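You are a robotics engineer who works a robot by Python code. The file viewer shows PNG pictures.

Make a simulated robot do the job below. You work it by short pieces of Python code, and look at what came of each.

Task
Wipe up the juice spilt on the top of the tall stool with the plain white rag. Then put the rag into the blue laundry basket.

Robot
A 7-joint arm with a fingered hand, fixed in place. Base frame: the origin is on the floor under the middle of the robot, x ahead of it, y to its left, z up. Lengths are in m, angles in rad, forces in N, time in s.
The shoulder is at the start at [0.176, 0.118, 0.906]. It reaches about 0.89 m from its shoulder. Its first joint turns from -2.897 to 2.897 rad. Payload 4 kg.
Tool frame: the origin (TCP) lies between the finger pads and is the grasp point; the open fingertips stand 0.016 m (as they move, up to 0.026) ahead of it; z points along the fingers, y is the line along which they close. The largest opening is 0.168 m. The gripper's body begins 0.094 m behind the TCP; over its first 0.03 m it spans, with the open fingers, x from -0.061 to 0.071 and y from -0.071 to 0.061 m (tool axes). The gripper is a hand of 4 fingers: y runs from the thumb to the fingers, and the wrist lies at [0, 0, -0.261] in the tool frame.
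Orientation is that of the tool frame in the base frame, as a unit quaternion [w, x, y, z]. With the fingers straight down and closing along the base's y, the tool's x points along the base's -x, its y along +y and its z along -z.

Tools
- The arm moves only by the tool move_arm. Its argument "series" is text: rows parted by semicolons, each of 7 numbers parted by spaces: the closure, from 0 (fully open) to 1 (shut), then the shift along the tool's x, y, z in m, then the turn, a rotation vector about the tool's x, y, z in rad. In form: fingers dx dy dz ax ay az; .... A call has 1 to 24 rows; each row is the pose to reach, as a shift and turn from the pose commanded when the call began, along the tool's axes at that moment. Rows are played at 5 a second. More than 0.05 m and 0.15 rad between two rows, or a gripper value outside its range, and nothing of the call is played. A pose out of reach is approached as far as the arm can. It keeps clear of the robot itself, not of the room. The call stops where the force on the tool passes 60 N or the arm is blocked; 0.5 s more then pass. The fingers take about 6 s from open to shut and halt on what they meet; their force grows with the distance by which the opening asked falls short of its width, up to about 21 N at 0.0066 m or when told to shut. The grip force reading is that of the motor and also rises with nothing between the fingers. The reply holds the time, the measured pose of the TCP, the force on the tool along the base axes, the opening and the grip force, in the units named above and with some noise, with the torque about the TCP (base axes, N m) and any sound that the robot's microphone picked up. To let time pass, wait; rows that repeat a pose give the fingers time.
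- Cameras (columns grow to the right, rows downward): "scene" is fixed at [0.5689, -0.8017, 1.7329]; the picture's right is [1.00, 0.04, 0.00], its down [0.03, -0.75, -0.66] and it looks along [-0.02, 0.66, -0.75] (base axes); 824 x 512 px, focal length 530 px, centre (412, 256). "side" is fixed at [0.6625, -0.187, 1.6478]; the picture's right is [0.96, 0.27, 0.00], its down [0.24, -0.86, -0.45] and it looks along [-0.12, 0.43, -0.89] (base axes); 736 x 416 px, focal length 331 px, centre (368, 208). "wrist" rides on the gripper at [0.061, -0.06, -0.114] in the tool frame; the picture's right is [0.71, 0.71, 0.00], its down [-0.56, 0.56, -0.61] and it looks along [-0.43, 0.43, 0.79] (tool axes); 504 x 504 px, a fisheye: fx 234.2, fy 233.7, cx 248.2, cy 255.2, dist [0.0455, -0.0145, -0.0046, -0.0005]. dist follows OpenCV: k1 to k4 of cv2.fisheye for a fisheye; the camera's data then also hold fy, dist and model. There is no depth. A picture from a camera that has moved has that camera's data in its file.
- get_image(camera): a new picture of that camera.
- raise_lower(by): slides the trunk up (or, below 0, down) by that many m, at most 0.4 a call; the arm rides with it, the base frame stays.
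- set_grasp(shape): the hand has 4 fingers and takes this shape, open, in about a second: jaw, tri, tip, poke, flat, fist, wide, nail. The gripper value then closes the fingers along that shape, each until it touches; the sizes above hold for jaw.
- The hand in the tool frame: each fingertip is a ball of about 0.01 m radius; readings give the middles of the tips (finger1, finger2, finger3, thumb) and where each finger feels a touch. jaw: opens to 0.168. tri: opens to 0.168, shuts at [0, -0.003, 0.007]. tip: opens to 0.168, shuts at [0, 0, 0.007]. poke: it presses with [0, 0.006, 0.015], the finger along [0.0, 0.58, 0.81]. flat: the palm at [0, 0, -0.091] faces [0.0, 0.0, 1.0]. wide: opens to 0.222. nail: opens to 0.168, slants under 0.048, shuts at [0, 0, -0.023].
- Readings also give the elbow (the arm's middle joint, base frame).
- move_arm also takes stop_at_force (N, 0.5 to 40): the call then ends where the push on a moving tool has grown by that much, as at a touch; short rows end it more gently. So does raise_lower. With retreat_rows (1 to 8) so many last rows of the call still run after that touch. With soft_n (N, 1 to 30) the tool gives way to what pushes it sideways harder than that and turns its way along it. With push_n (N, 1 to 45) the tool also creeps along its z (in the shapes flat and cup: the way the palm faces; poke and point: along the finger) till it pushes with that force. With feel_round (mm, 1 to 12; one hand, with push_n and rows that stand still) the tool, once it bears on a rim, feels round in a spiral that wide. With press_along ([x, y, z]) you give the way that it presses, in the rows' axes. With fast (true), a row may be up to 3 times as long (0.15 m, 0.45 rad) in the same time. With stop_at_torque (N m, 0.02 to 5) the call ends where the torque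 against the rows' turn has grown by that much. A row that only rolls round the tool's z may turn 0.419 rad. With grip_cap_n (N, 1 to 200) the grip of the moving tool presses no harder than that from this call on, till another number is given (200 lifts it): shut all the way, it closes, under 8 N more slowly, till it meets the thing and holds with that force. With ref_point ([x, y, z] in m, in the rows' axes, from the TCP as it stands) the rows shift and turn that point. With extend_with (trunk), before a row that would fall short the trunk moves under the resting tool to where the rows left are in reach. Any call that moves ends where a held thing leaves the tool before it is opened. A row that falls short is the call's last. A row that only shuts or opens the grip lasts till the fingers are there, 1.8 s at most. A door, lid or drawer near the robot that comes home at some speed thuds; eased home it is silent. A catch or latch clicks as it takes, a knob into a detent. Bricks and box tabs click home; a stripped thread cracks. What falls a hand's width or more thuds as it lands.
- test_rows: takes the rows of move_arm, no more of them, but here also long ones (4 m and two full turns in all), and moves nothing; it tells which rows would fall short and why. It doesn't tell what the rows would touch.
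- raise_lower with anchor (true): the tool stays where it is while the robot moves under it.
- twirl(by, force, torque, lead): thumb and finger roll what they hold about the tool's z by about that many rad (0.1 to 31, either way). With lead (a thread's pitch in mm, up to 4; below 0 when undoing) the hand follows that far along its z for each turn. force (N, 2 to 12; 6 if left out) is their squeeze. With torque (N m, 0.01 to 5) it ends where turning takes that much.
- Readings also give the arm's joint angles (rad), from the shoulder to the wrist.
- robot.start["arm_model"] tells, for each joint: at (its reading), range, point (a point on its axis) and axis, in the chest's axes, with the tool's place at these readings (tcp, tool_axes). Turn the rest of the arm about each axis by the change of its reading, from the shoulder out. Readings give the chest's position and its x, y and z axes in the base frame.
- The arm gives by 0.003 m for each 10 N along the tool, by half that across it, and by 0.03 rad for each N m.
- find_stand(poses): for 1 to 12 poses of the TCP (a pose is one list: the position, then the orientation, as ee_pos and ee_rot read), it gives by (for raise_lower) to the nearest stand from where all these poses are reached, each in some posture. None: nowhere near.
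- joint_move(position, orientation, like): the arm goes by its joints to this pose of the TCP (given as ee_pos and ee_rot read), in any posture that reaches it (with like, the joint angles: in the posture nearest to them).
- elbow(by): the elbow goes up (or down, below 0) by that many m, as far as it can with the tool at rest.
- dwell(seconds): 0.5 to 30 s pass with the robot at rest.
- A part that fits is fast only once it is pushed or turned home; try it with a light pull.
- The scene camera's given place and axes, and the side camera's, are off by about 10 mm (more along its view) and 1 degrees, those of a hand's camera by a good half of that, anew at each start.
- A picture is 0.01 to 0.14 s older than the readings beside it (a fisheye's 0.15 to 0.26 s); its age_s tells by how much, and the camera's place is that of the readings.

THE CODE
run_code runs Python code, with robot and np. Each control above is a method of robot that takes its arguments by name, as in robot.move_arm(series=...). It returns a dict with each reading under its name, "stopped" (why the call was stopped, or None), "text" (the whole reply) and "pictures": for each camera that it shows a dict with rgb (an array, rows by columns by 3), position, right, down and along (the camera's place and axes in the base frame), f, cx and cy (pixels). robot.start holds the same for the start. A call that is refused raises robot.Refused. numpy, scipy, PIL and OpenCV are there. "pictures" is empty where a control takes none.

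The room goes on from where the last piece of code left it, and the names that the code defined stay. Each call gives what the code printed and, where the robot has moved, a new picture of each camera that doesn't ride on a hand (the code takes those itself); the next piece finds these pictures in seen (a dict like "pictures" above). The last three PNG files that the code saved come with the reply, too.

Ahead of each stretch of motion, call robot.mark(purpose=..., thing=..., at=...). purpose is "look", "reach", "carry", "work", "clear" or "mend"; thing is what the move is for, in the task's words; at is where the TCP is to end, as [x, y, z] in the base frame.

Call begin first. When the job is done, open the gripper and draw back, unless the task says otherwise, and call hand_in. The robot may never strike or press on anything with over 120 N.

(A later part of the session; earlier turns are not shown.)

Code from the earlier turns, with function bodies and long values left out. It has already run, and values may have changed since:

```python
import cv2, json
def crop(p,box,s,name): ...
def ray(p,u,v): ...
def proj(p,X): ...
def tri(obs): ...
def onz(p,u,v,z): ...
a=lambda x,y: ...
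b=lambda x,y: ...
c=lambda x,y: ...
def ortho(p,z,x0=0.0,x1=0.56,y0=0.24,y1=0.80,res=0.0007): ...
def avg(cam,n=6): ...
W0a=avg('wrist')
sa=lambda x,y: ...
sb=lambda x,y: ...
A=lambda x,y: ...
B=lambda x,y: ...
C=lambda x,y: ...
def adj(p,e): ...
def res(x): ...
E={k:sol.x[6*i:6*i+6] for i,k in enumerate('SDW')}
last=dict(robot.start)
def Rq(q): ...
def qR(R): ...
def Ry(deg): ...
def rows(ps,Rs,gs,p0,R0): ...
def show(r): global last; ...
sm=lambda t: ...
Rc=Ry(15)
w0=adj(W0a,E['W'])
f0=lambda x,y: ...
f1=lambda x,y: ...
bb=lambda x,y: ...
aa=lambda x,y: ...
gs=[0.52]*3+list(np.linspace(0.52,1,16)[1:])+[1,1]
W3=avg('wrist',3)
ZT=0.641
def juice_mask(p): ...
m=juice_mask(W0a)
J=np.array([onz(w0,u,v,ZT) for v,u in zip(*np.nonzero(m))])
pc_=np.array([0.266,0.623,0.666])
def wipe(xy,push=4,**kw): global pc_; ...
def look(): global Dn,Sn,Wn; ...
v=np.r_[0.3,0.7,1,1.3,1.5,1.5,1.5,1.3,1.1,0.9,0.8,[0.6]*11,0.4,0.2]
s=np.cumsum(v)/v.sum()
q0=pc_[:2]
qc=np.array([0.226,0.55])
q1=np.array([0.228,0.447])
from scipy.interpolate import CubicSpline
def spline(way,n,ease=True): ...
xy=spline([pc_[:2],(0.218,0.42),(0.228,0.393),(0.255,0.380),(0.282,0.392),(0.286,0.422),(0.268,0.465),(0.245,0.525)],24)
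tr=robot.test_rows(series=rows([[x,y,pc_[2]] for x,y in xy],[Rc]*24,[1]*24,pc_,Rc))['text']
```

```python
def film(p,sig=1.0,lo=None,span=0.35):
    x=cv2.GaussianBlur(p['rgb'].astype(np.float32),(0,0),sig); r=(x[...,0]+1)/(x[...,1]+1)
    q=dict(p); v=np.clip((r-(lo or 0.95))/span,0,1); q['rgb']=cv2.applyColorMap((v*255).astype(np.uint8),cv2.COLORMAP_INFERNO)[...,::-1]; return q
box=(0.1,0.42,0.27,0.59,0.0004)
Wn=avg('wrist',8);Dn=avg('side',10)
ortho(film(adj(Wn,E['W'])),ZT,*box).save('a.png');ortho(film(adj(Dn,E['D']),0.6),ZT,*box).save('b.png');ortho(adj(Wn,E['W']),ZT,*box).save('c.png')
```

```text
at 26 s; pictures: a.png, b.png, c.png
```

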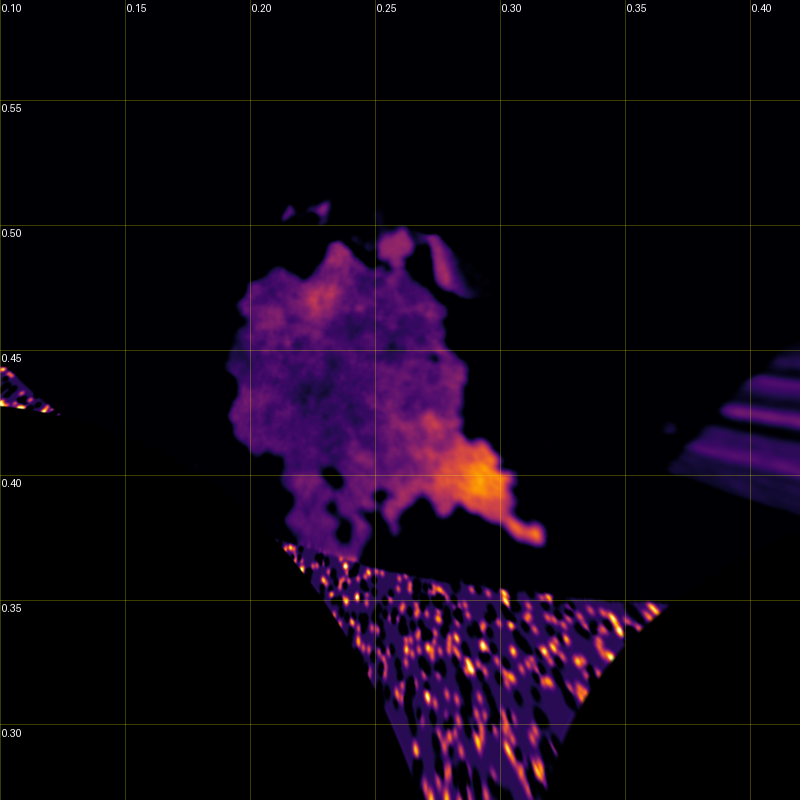

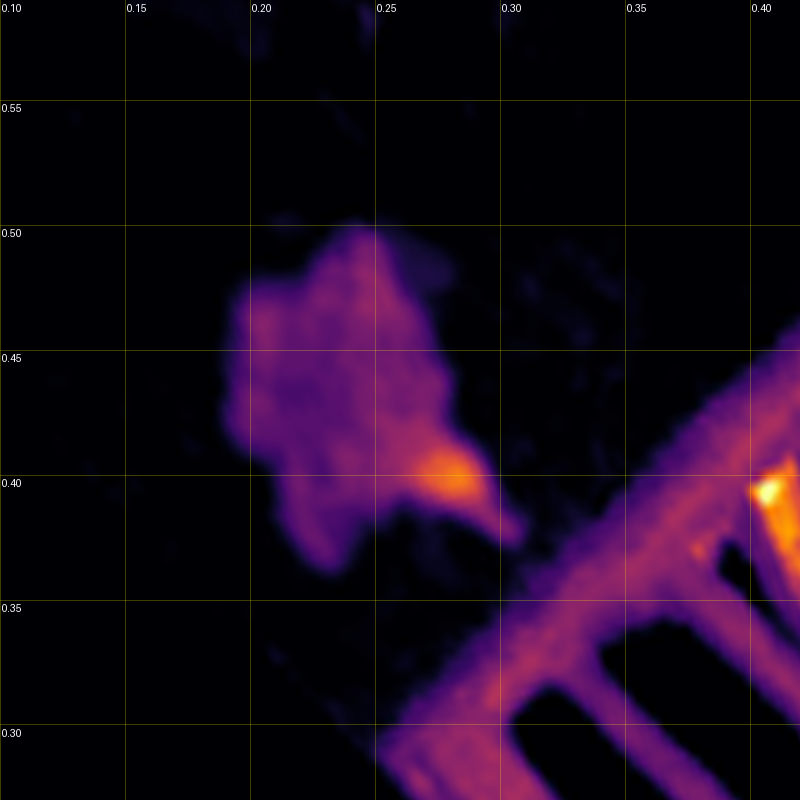

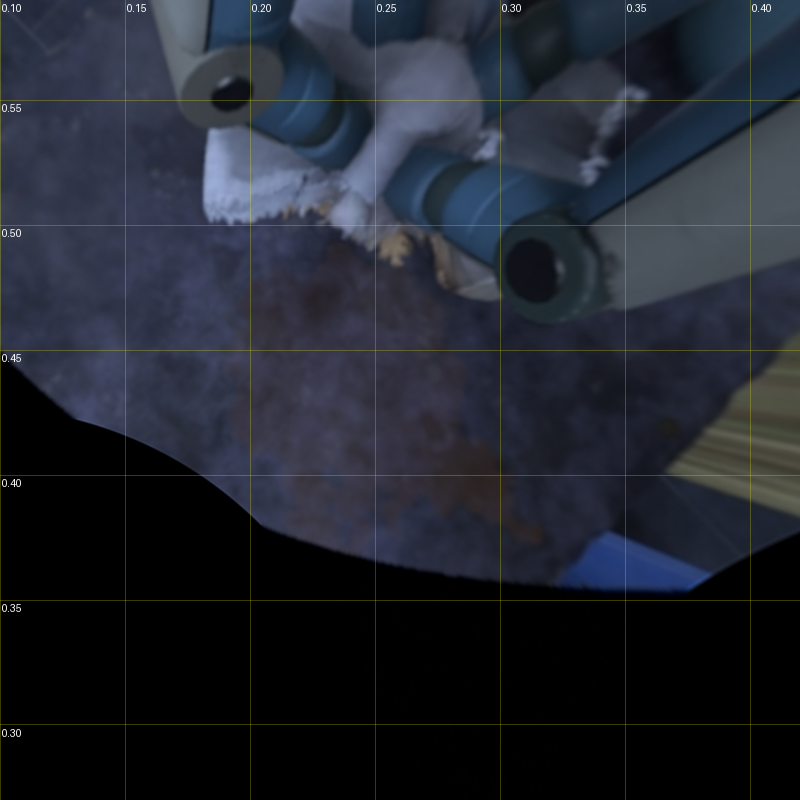

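```python
robot.mark(purpose='work',thing='juice spilt on the top of the tall stool',at=[0.24,0.535,0.665])
wipe(spline([pc_[:2],(0.208,0.482),(0.198,0.425),(0.214,0.372),(0.232,0.360),(0.240,0.385),(0.229,0.44),(0.229,0.48),(0.243,0.497)],24),push=7)
if not last['stopped']:
    wipe(spline([pc_[:2],(0.255,0.47),(0.255,0.42),(0.266,0.385),(0.292,0.378),(0.294,0.405),(0.275,0.45),(0.24,0.535)],24),push=7)
def look2():
    global Wn,Dn
    Wn=avg('wrist',6);Dn=avg('side',10)
    crop(Wn,(0,0,504,504),2,'a.png');ortho(film(adj(Dn,E['D']),0.6,lo=0.88),ZT,*box).save('b.png');ortho(film(adj(Wn,E['W']),lo=0.85),ZT,*box).save('c.png')
look2()
```

```text
clock: 31.3
ee_pos: [0.2408, 0.4969, 0.6664]
ee_rot: [-0.002, -0.134, 0.991, -0.001]
wrist_force: [-2.0, -2.9, 7.1]
ft_torque: [0.02, 0.02, -0.04]
opening: 0.0327
grasp_force: 20.8
shape: jaw
fingertips: [[0.0184, -0.0003, 0.0045], [0.0003, 0.0178, 0.004], [-0.0181, -0.0002, 0.0033], [0.0002, -0.0204, 0.0046]]
joint angles: [-0.73, -0.691, 0.77, 1.81, -0.003, 0.564, -0.415]
elbow: [0.2162, 0.3182, 1.1497]
joints allow a turn about the tool's z of: [3.665, -2.618]
trunk travel left (down, up): [-0.47, 0.12]
chest position: [-0.0006, 0.0, 0.9861]
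chest axes: [[1.0, 0.0004, 0.0003], [-0.0004, 1.0, 0.0003], [-0.0003, -0.0003, 1.0]]
clock: 36.5
ee_pos: [0.2408, 0.5333, 0.6662]
ee_rot: [0.0, -0.131, 0.991, -0.001]
wrist_force: [1.8, -2.7, 6.6]
ft_torque: [-0.02, -0.02, 0.02]
opening: 0.0327
grasp_force: 21.2
shape: jaw
fingertips: [[0.0184, -0.0003, 0.0045], [0.0003, 0.0178, 0.004], [-0.0181, -0.0002, 0.0033], [0.0002, -0.0204, 0.0046]]
joint angles: [-0.784, -0.639, 0.848, 1.644, 0.002, 0.651, -0.412]
elbow: [0.2119, 0.3377, 1.1319]
joints allow a turn about the tool's z of: [3.665, -2.618]
trunk travel left (down, up): [-0.47, 0.12]
chest position: [-0.0004, 0.0, 0.9861]
chest axes: [[1.0, 0.0, 0.0001], [0.0, 1.0, 0.0003], [-0.0001, -0.0003, 1.0]]
at 37 s; pictures: scene, side, a.png, b.png, c.png
```

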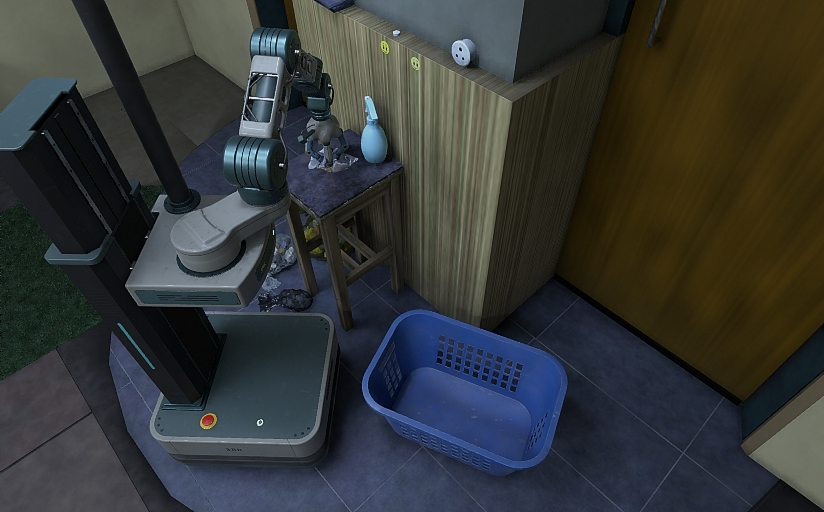

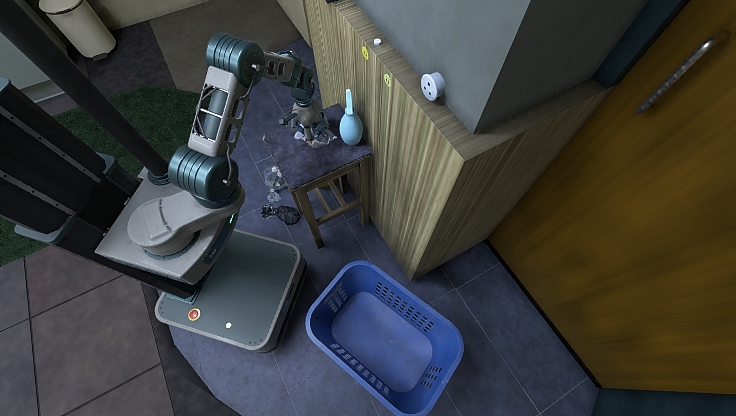

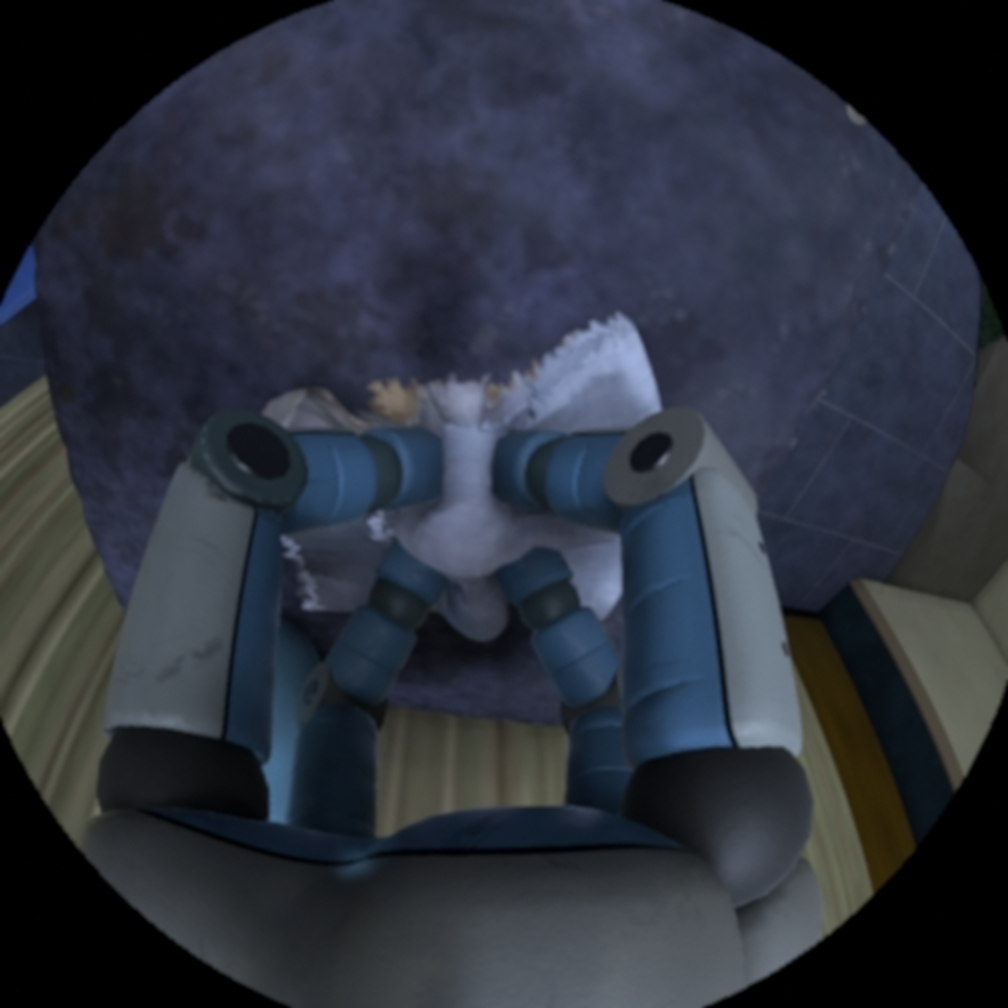

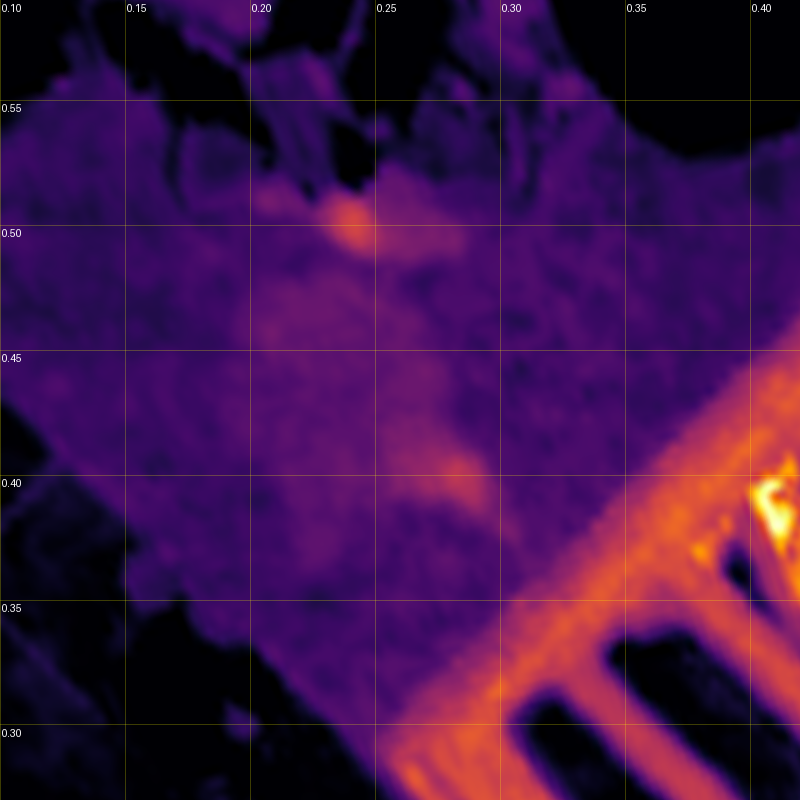

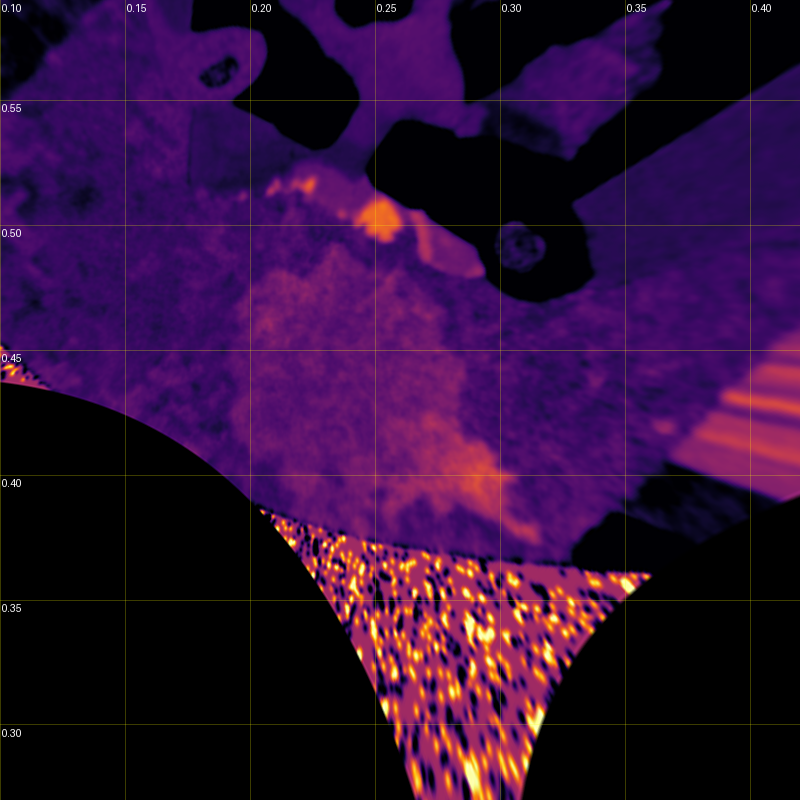

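```python
def level(p):
    q=adj(p,E['D']);out=[]
    for xy in [(0.283,0.398),(0.303,0.378),(0.255,0.41),(0.228,0.372),(0.205,0.425),(0.205,0.465),(0.235,0.475),(0.265,0.45),(0.235,0.435),(0.17,0.43),(0.31,0.44),(0.26,0.345)]:
        g=np.array([[xy[0]+i,xy[1]+j,ZT] for i in np.linspace(-.005,.005,5) for j in np.linspace(-.005,.005,5)])
        uv=proj(q,g).round().astype(int);c_=p['rgb'][uv[:,1],uv[:,0]].astype(float).mean(0);out.append(round((c_[0]+1)/(c_[1]+1),3))
    print(np.array(out))
level(Dn)
robot.mark(purpose='work',thing='juice spilt on the top of the tall stool',at=[0.215,0.475,0.665])
wipe(spline([pc_[:2],(0.225,0.495),(0.198,0.470),(0.225,0.464),(0.262,0.465),(0.266,0.447),(0.23,0.442),(0.198,0.432),(0.205,0.412),(0.25,0.410),(0.287,0.404)],24),push=7)
if not last['stopped']:
    wipe(spline([pc_[:2],(0.293,0.382),(0.262,0.380),(0.22,0.384),(0.214,0.366),(0.245,0.366),(0.288,0.380),(0.285,0.408),(0.262,0.402),(0.272,0.378),(0.295,0.380)],24),push=7)
if not last['stopped']:
    wipe(spline([pc_[:2],(0.288,0.404),(0.264,0.412),(0.262,0.388),(0.285,0.380),(0.284,0.402),(0.25,0.43),(0.215,0.475)],20),push=7)
look2();level(Dn)
```

```text
[1.048 0.985 0.99  0.973 0.965 0.973 0.982 0.977 0.968 0.949 0.936 0.955]
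clock: 42.4
ee_pos: [0.2854, 0.4063, 0.665]
ee_rot: [-0.002, -0.134, 0.991, 0.003]
wrist_force: [-3.4, 1.2, 7.6]
ft_torque: [0.09, 0.07, 0.01]
opening: 0.0326
grasp_force: 20.8
shape: jaw
fingertips: [[0.0184, -0.0003, 0.0045], [-0.0006, 0.0192, 0.004], [-0.0181, -0.0002, 0.0033], [0.0002, -0.0204, 0.0046]]
joint angles: [-0.539, -0.775, 0.637, 2.101, -0.005, 0.4, -0.524]
elbow: [0.2502, 0.2659, 1.1727]
joints allow a turn about the tool's z of: [3.84, -2.443]
trunk travel left (down, up): [-0.47, 0.12]
chest position: [-0.0007, 0.0001, 0.9861]
chest axes: [[1.0, 0.0, 0.0004], [0.0, 1.0, 0.0002], [-0.0004, -0.0002, 1.0]]
clock: 47.8
ee_pos: [0.2926, 0.3801, 0.6662]
ee_rot: [-0.001, -0.133, 0.991, 0.001]
wrist_force: [-3.5, -0.9, 6.2]
ft_torque: [0.05, 0.08, 0.01]
opening: 0.0326
grasp_force: 21.1
shape: jaw
fingertips: [[0.0184, -0.0003, 0.0045], [-0.0006, 0.0192, 0.004], [-0.0181, -0.0002, 0.0033], [0.0002, -0.0204, 0.0046]]
joint angles: [-0.494, -0.794, 0.606, 2.173, -0.003, 0.363, -0.55]
elbow: [0.2573, 0.248, 1.1823]
joints allow a turn about the tool's z of: [3.84, -2.443]
trunk travel left (down, up): [-0.47, 0.12]
chest position: [-0.0007, 0.0001, 0.9861]
chest axes: [[1.0, -0.0001, 0.0004], [0.0001, 1.0, 0.0001], [-0.0004, -0.0001, 1.0]]
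clock: 52.2
ee_pos: [0.2149, 0.4742, 0.6646]
ee_rot: [0.001, -0.131, 0.991, -0.001]
wrist_force: [1.2, -3.1, 6.4]
ft_torque: [0.01, 0.01, 0.01]
opening: 0.0326
grasp_force: 20.9
shape: jaw
fingertips: [[0.0184, -0.0003, 0.0045], [-0.0007, 0.017, 0.004], [-0.0181, -0.0002, 0.0033], [0.0002, -0.0204, 0.0046]]
joint angles: [-0.721, -0.768, 0.712, 1.934, 0.002, 0.497, -0.347]
elbow: [0.2009, 0.3074, 1.1619]
joints allow a turn about the tool's z of: [3.491, -2.618]
trunk travel left (down, up): [-0.47, 0.12]
chest position: [-0.0004, -0.0001, 0.9861]
chest axes: [[1.0, 0.0, 0.0001], [0.0, 1.0, 0.0003], [-0.0001, -0.0003, 1.0]]
[0.962 0.946 0.949 0.949 0.937 0.915 0.939 0.954 0.993 0.944 0.945 0.953]
at 53 s; pictures: scene, side, a.png, b.png, c.png
```

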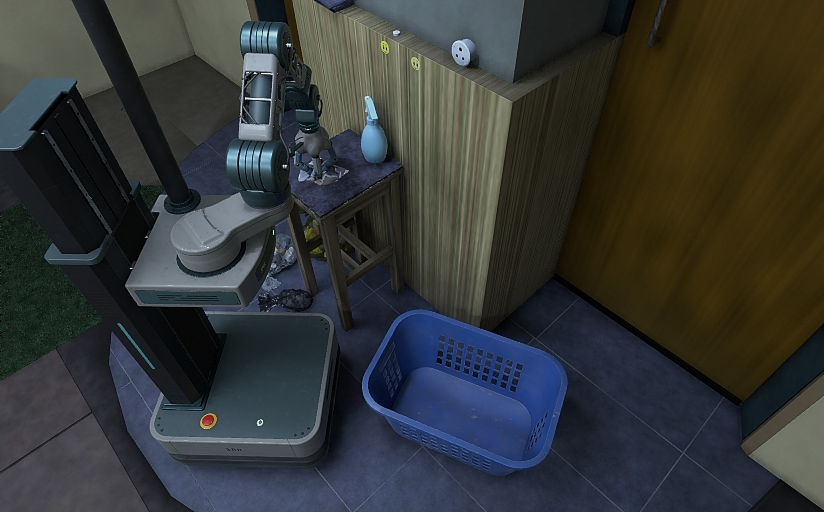

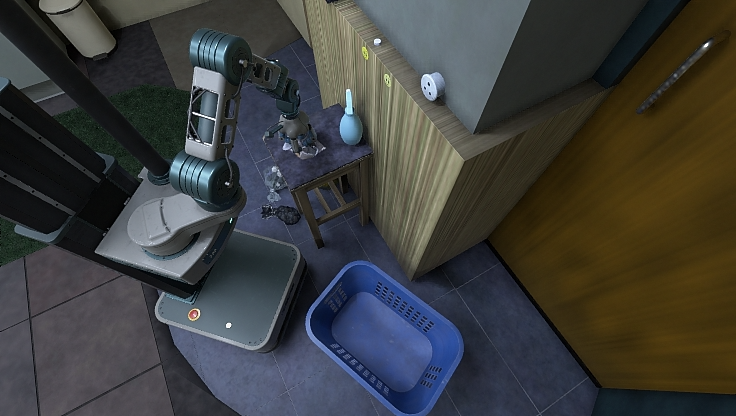

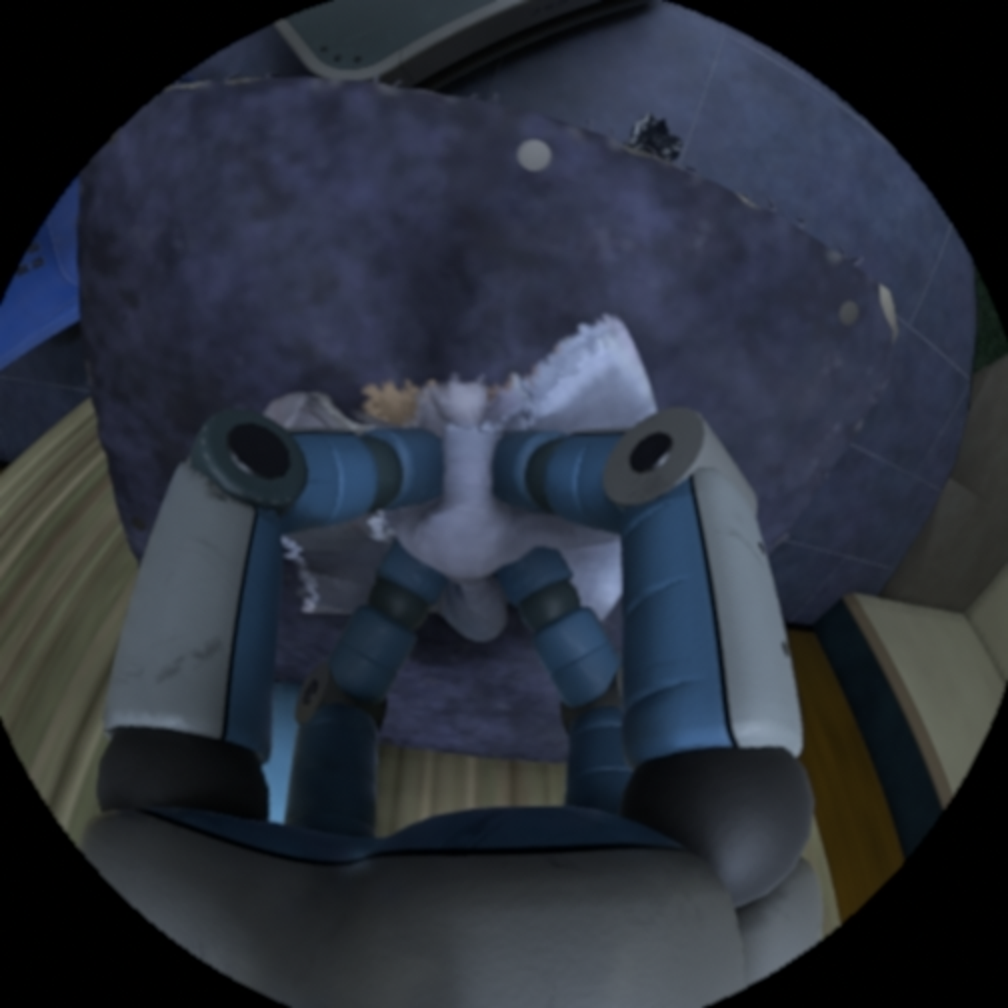

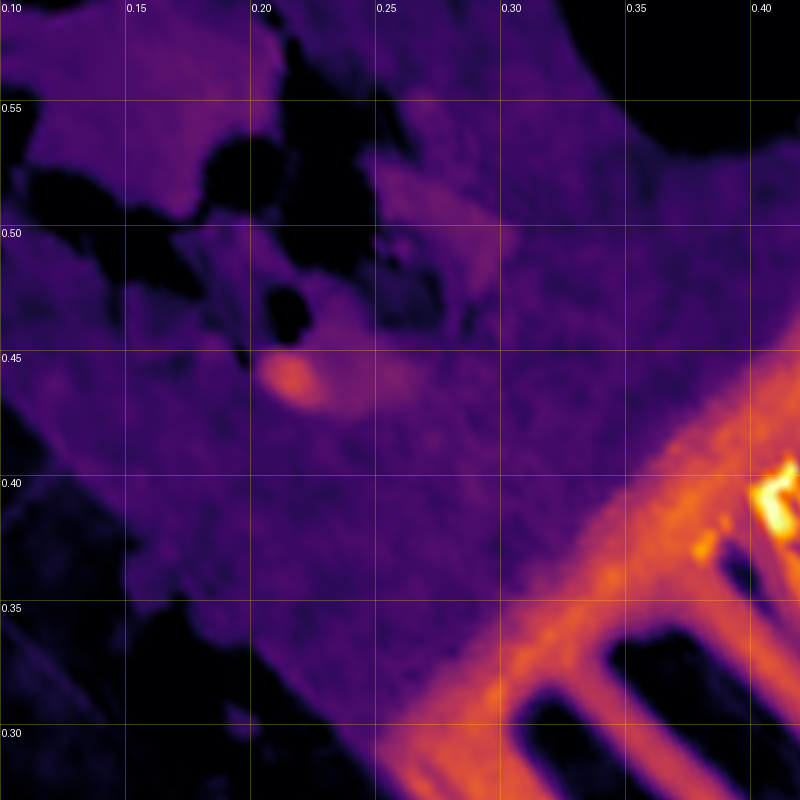

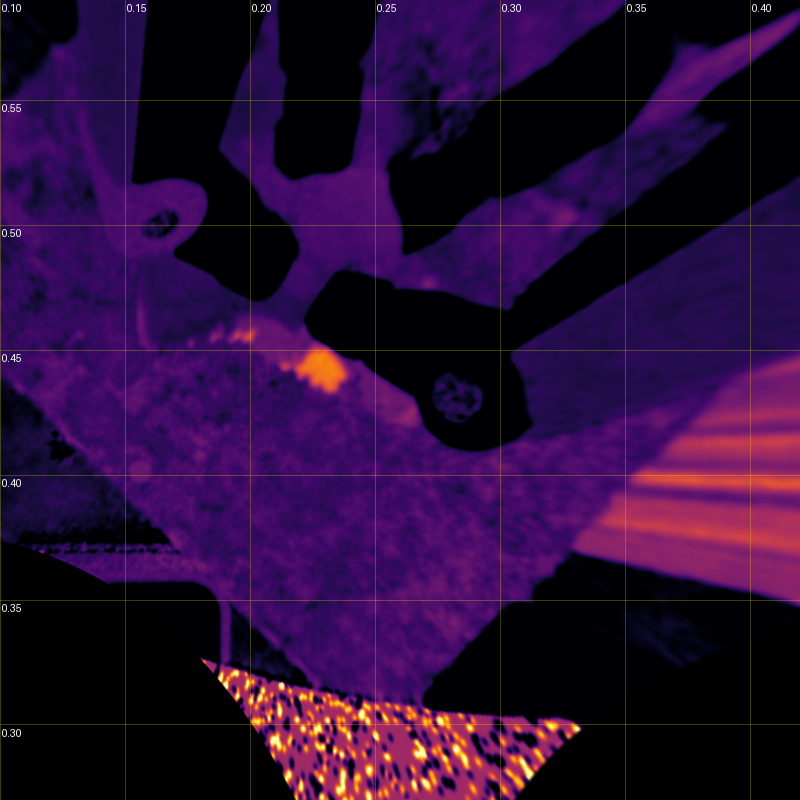

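```python
robot.mark(purpose='work',thing='juice spilt on the top of the tall stool',at=[0.282,0.392,0.665])
wipe(spline([pc_[:2],(0.234,0.482),(0.255,0.462),(0.268,0.425),(0.282,0.392)],14),push=7)
if not last['stopped']:
    robot.mark(purpose='carry',thing='plain white rag',at=[0.66,-0.025,0.10])
    ps=spline([pc_,(0.284,0.389,0.70),(0.294,0.375,0.745),(0.315,0.348,0.775)],9)
    ser=rows(ps,[Rc]*9,[1]*9,pc_,Rc)
    tr=robot.test_rows(series=ser)['text'];print(tr)
    if 'every row' in tr:
        show(robot.move_arm(series=ser));pc_=ps[-1].copy()
look2();level(Dn)
```

```text
clock: 55.8
ee_pos: [0.2808, 0.3942, 0.6656]
ee_rot: [0.0, -0.134, 0.991, 0.003]
wrist_force: [-1.5, 2.7, 8.8]
ft_torque: [0.07, 0.07, -0.01]
opening: 0.0326
grasp_force: 21.0
shape: jaw
fingertips: [[0.0184, -0.0003, 0.0045], [0.0006, 0.0189, 0.0045], [-0.0181, -0.0002, 0.0033], [0.0002, -0.0204, 0.0046]]
joint angles: [-0.527, -0.798, 0.614, 2.152, -0.002, 0.367, -0.511]
elbow: [0.2471, 0.2593, 1.1782]
joints allow a turn about the tool's z of: [3.84, -2.443]
trunk travel left (down, up): [-0.47, 0.12]
chest position: [-0.0006, 0.0003, 0.9861]
chest axes: [[1.0, 0.0, 0.0004], [0.0, 1.0, -0.0001], [-0.0004, 0.0001, 1.0]]
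every row is in reach
fingertips at the last pose, as now bent (base frame): [[0.297, 0.344, 0.768], [0.309, 0.367, 0.768], [0.332, 0.353, 0.769], [0.32, 0.329, 0.768]]
clock: 58.1
ee_pos: [0.313, 0.3469, 0.7713]
ee_rot: [0.0, -0.132, 0.991, 0.0]
wrist_force: [-0.9, 1.0, -0.5]
ft_torque: [-0.01, 0.02, 0.01]
opening: 0.0324
grasp_force: 21.1
shape: jaw
fingertips: [[0.0184, -0.0003, 0.0045], [0.0006, 0.0189, 0.0045], [-0.0181, -0.0002, 0.0033], [0.0002, -0.0204, 0.0046]]
joint angles: [-0.414, -0.808, 0.22, 2.248, 0.0, 0.674, -0.614]
elbow: [0.243, 0.1529, 1.2337]
joints allow a turn about the tool's z of: [4.014, -2.443]
trunk travel left (down, up): [-0.47, 0.12]
chest position: [-0.0003, 0.0005, 0.9861]
chest axes: [[1.0, 0.0, 0.0], [0.0, 1.0, -0.0003], [0.0, 0.0003, 1.0]]
[0.933 0.993 0.949 0.935 0.699 0.957 0.971 0.893 0.931 0.93  0.884 0.941]
at 58 s; pictures: scene, side, a.png, b.png, c.png
```

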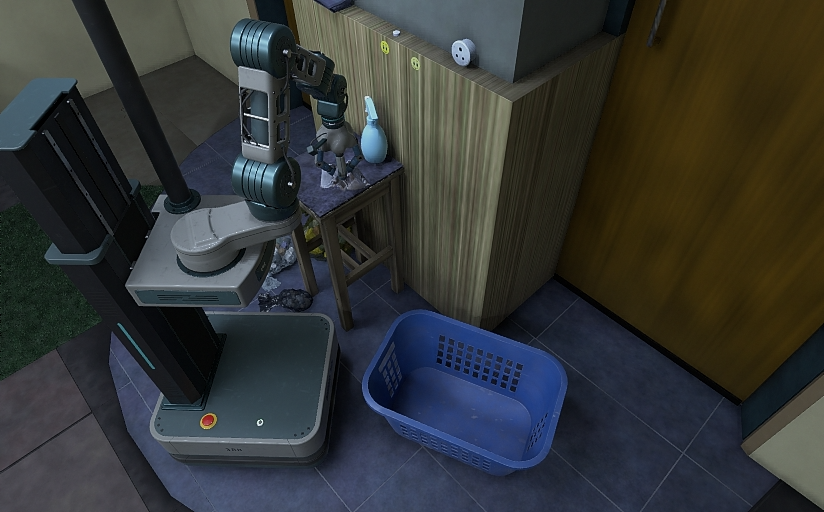

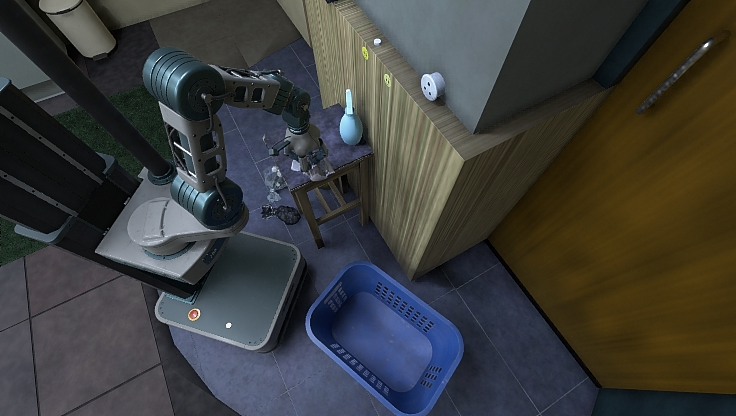

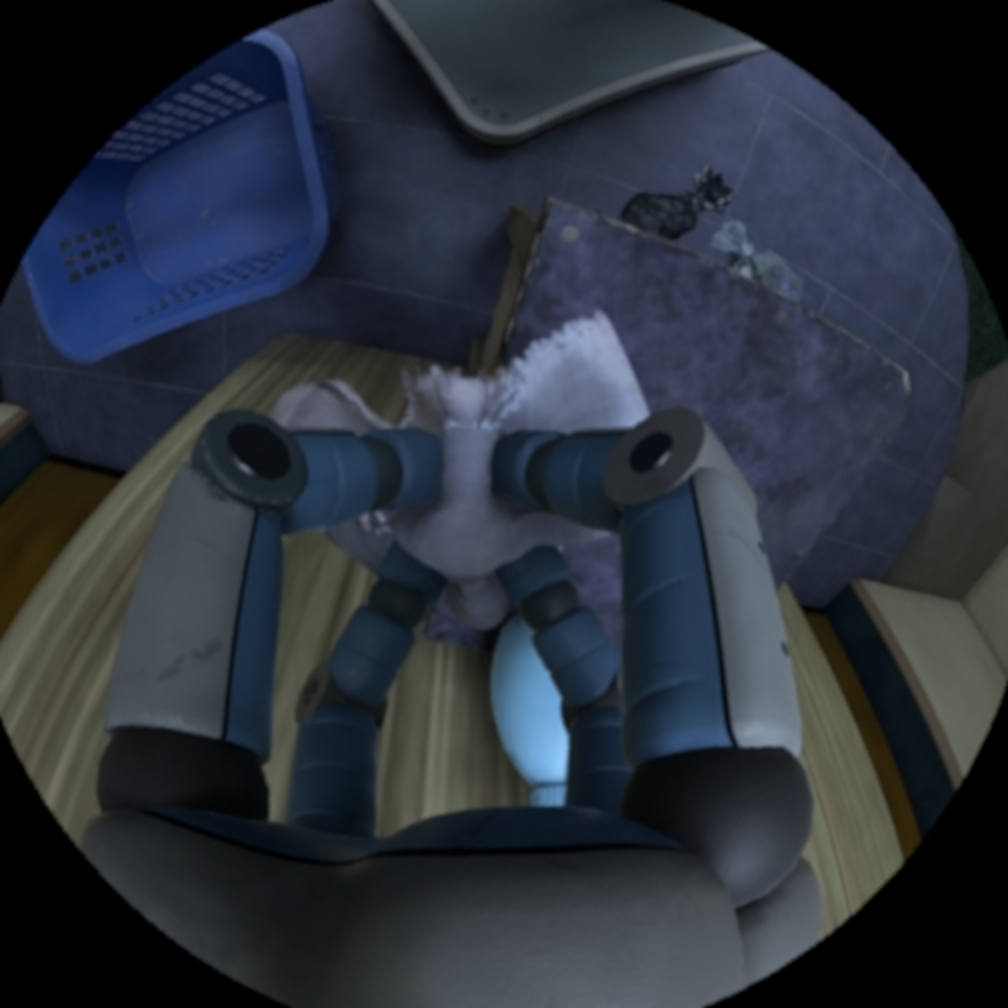

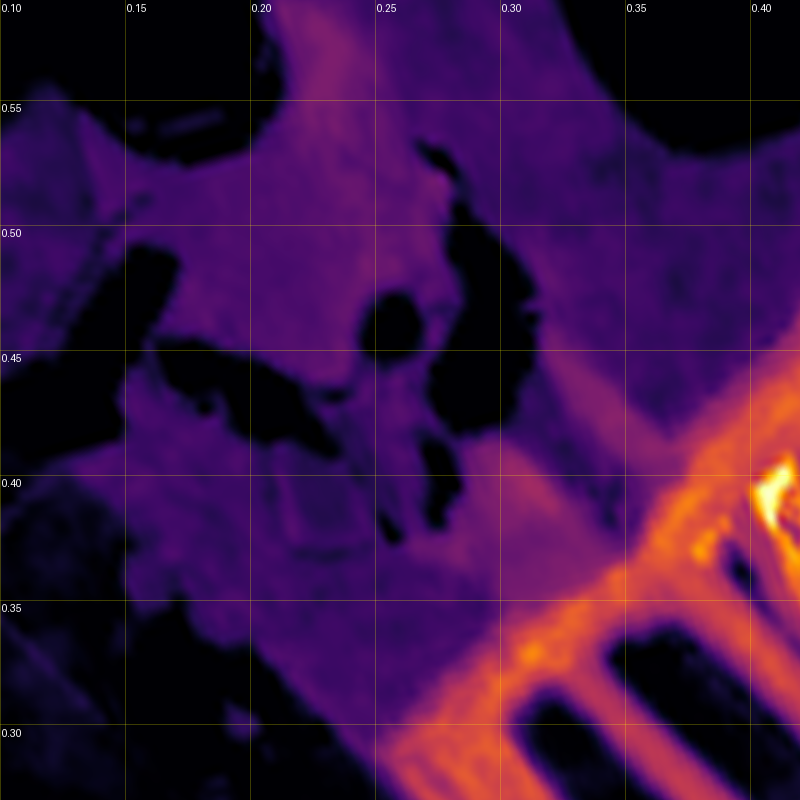

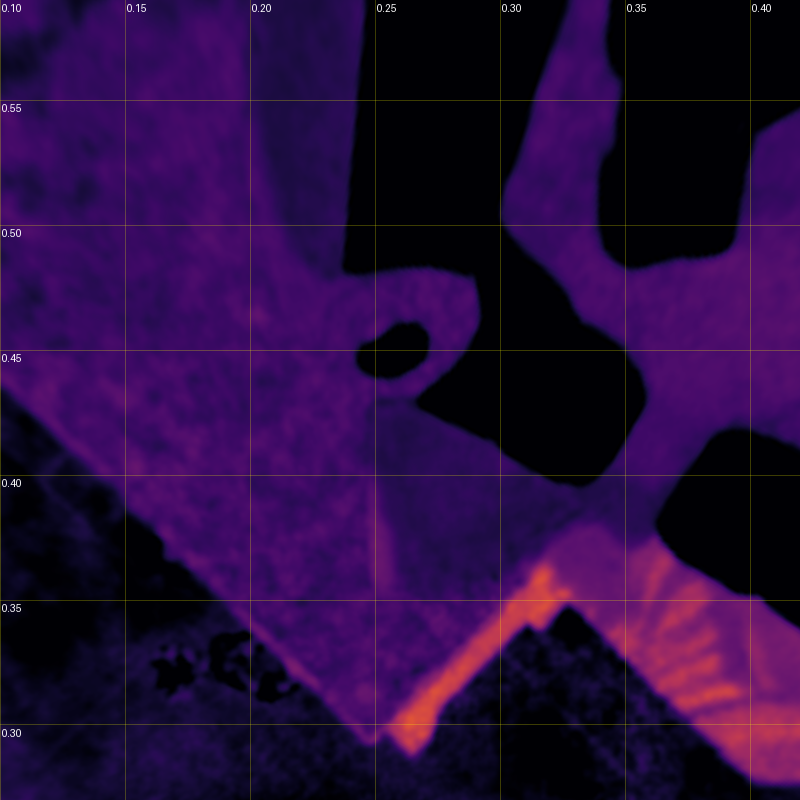

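```python
n=22
ps=spline([pc_,(0.42,0.265,0.775),(0.56,0.115,0.68),(0.635,0.01,0.56),(0.655,-0.022,0.48)],n)
s=sm(np.arange(1,n+1)/n)
Rs=[Ry(15-75*u) for u in s]
ser=rows(ps,Rs,[1]*n,pc_,Rc)
tr=robot.test_rows(series=ser)['text'];print(tr)
if 'every row' in tr:
    robot.mark(purpose='carry',thing='plain white rag',at=[0.655,-0.022,0.085])
    show(robot.move_arm(series=ser));pc_=ps[-1].copy();Rc=Rs[-1]
    Wn=avg('wrist',3);Dn=avg('side',12);level(Dn)
    crop(Wn,(0,0,504,504),2,'a.png');ortho(film(adj(Dn,E['D']),0.6,lo=0.9,span=0.15),ZT,*box).save('b.png');crop(Dn,(245,70,395,220),6,'c.png')
```

```text
every row is in reach
fingertips at the last pose, as now bent (base frame): [[0.646, -0.006, 0.473], [0.671, -0.012, 0.473], [0.664, -0.037, 0.474], [0.637, -0.031, 0.473]]
clock: 63.1
ee_pos: [0.6535, -0.0223, 0.4779]
ee_rot: [0.0, 0.498, 0.867, 0.0]
wrist_force: [1.0, -0.2, -0.6]
ft_torque: [0.0, -0.02, 0.09]
opening: 0.0314
grasp_force: 21.1
shape: jaw
fingertips: [[0.0184, -0.0003, 0.0045], [0.0006, 0.0189, 0.0045], [-0.0162, -0.0004, 0.0031], [0.0006, -0.0196, 0.0035]]
joint angles: [0.122, -0.117, 1.473, 1.185, 0.0, 0.485, -0.531]
elbow: [0.4914, -0.0226, 0.9779]
joints allow a turn about the tool's z of: [3.665, -2.618]
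trunk travel left (down, up): [-0.47, 0.12]
chest position: [-0.0003, 0.0003, 0.9861]
chest axes: [[1.0, 0.0, 0.0], [0.0, 1.0, -0.0001], [0.0, 0.0001, 1.0]]
[0.948 0.94  0.943 0.947 0.939 0.947 0.95  0.939 0.945 0.945 0.932 0.95 ]
at 63 s; pictures: scene, side, a.png, b.png, c.png
```

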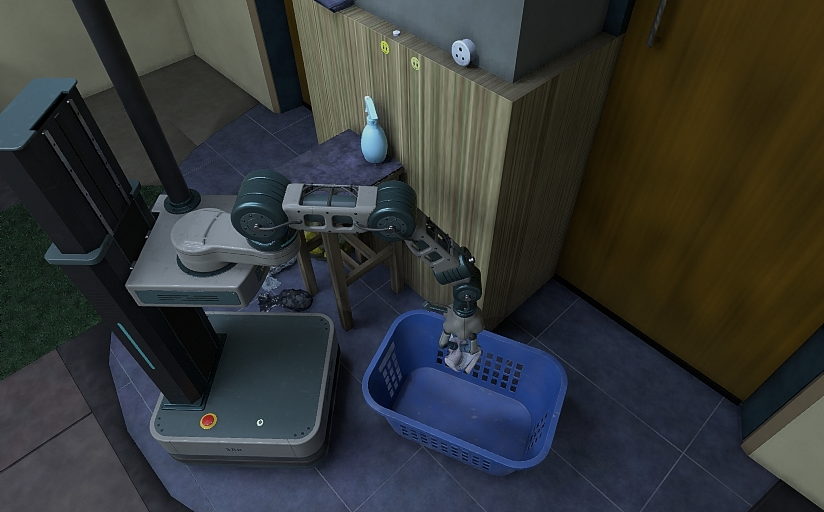

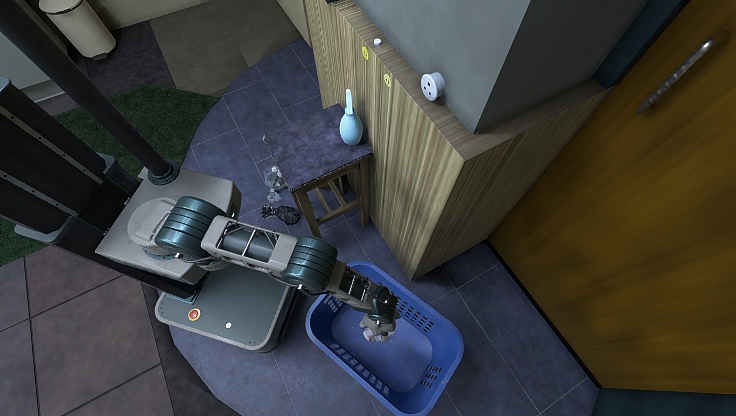

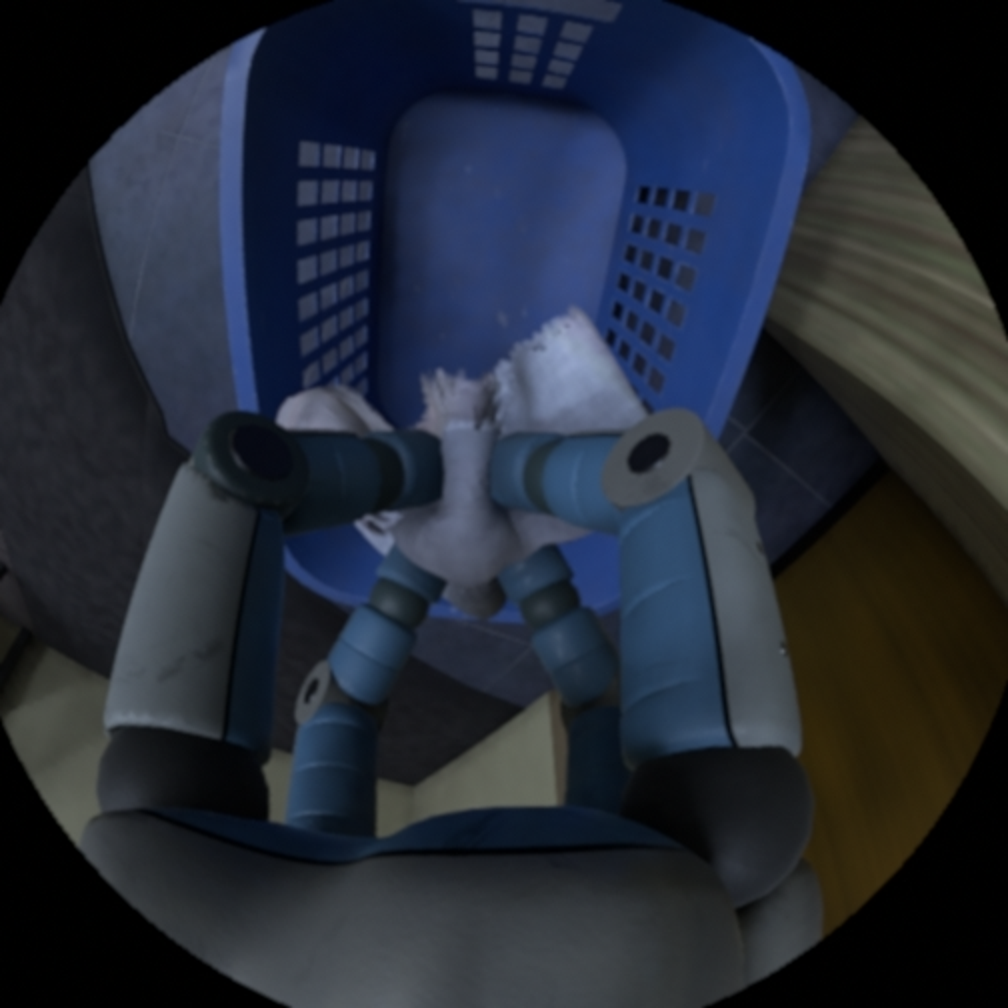

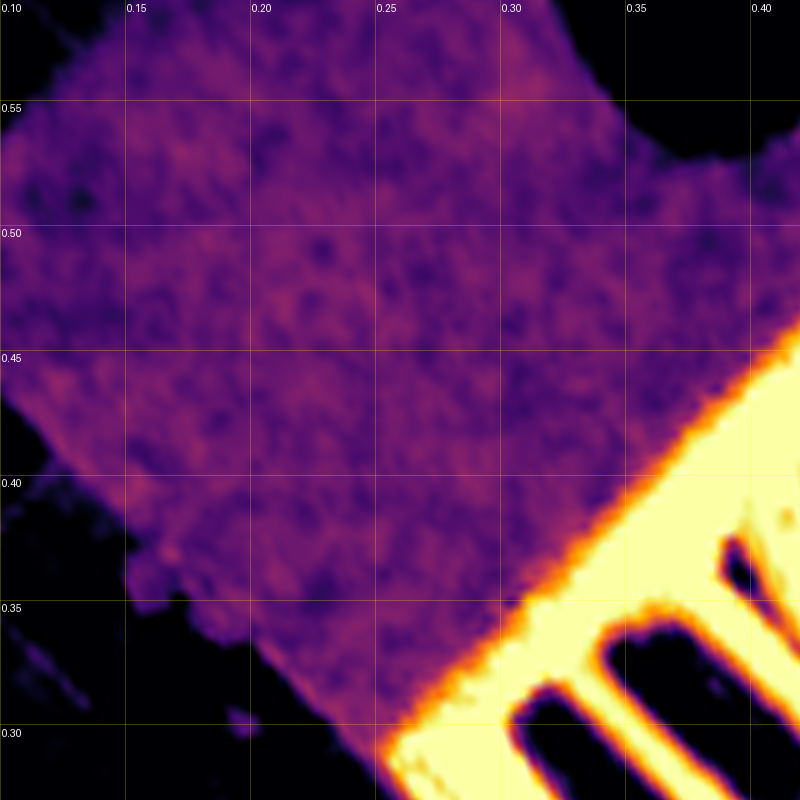

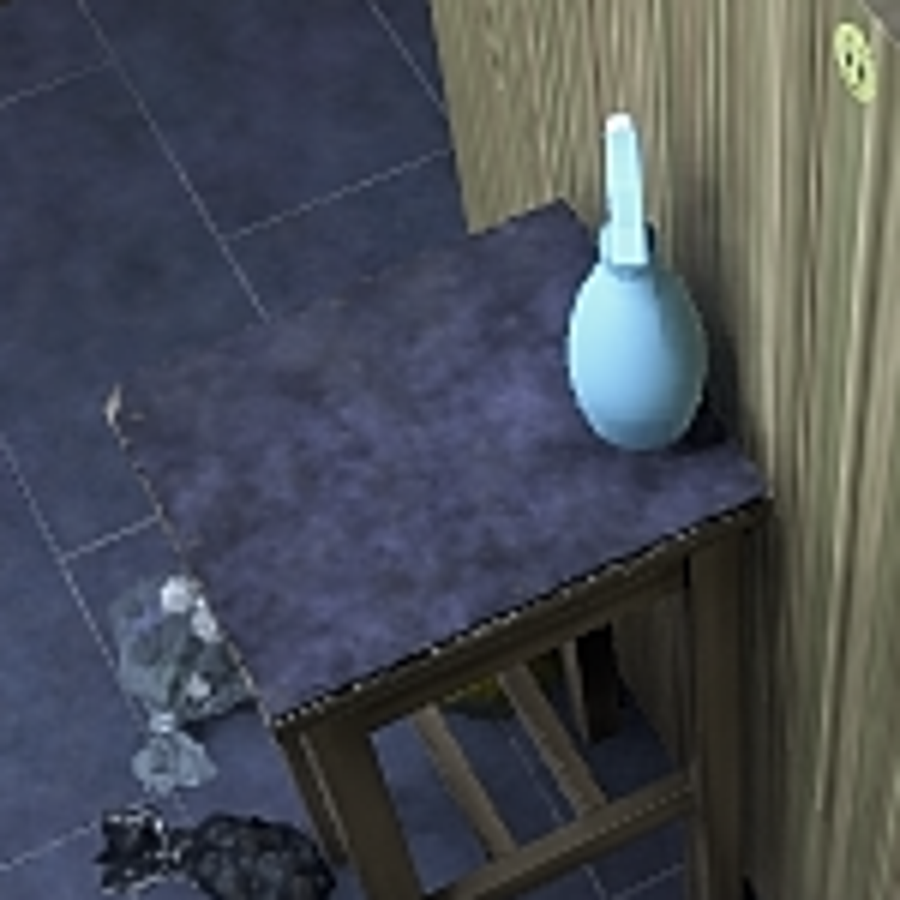

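```python
robot.mark(purpose='carry',thing='plain white rag',at=[0.655,-0.022,0.08])
show(robot.raise_lower(by=-0.4))
Wn=avg('wrist',3);crop(Wn,(0,0,504,504),2,'a.png');crop(avg('scene',3),(340,290,590,490),4,'b.png')
```

```text
clock: 68.5
ee_pos: [0.6534, -0.0226, 0.0782]
ee_rot: [0.001, 0.498, 0.867, 0.0]
wrist_force: [0.0, -0.2, -0.2]
ft_torque: [0.03, -0.03, 0.12]
opening: 0.0314
grasp_force: 21.1
shape: jaw
fingertips: [[0.0184, -0.0003, 0.0045], [0.0006, 0.0189, 0.0045], [-0.0162, -0.0004, 0.0031], [0.0006, -0.0196, 0.0035]]
joint angles: [0.136, -0.138, 1.473, 1.185, 0.002, 0.483, -0.524]
elbow: [0.4889, -0.0213, 0.5777]
trunk travel left (down, up): [-0.07, 0.52]
chest position: [0.0005, 0.0006, 0.5869]
chest axes: [[1.0, 0.0, -0.0001], [0.0, 1.0, 0.0], [0.0001, 0.0, 1.0]]
at 69 s; pictures: scene, side, a.png, b.png
```

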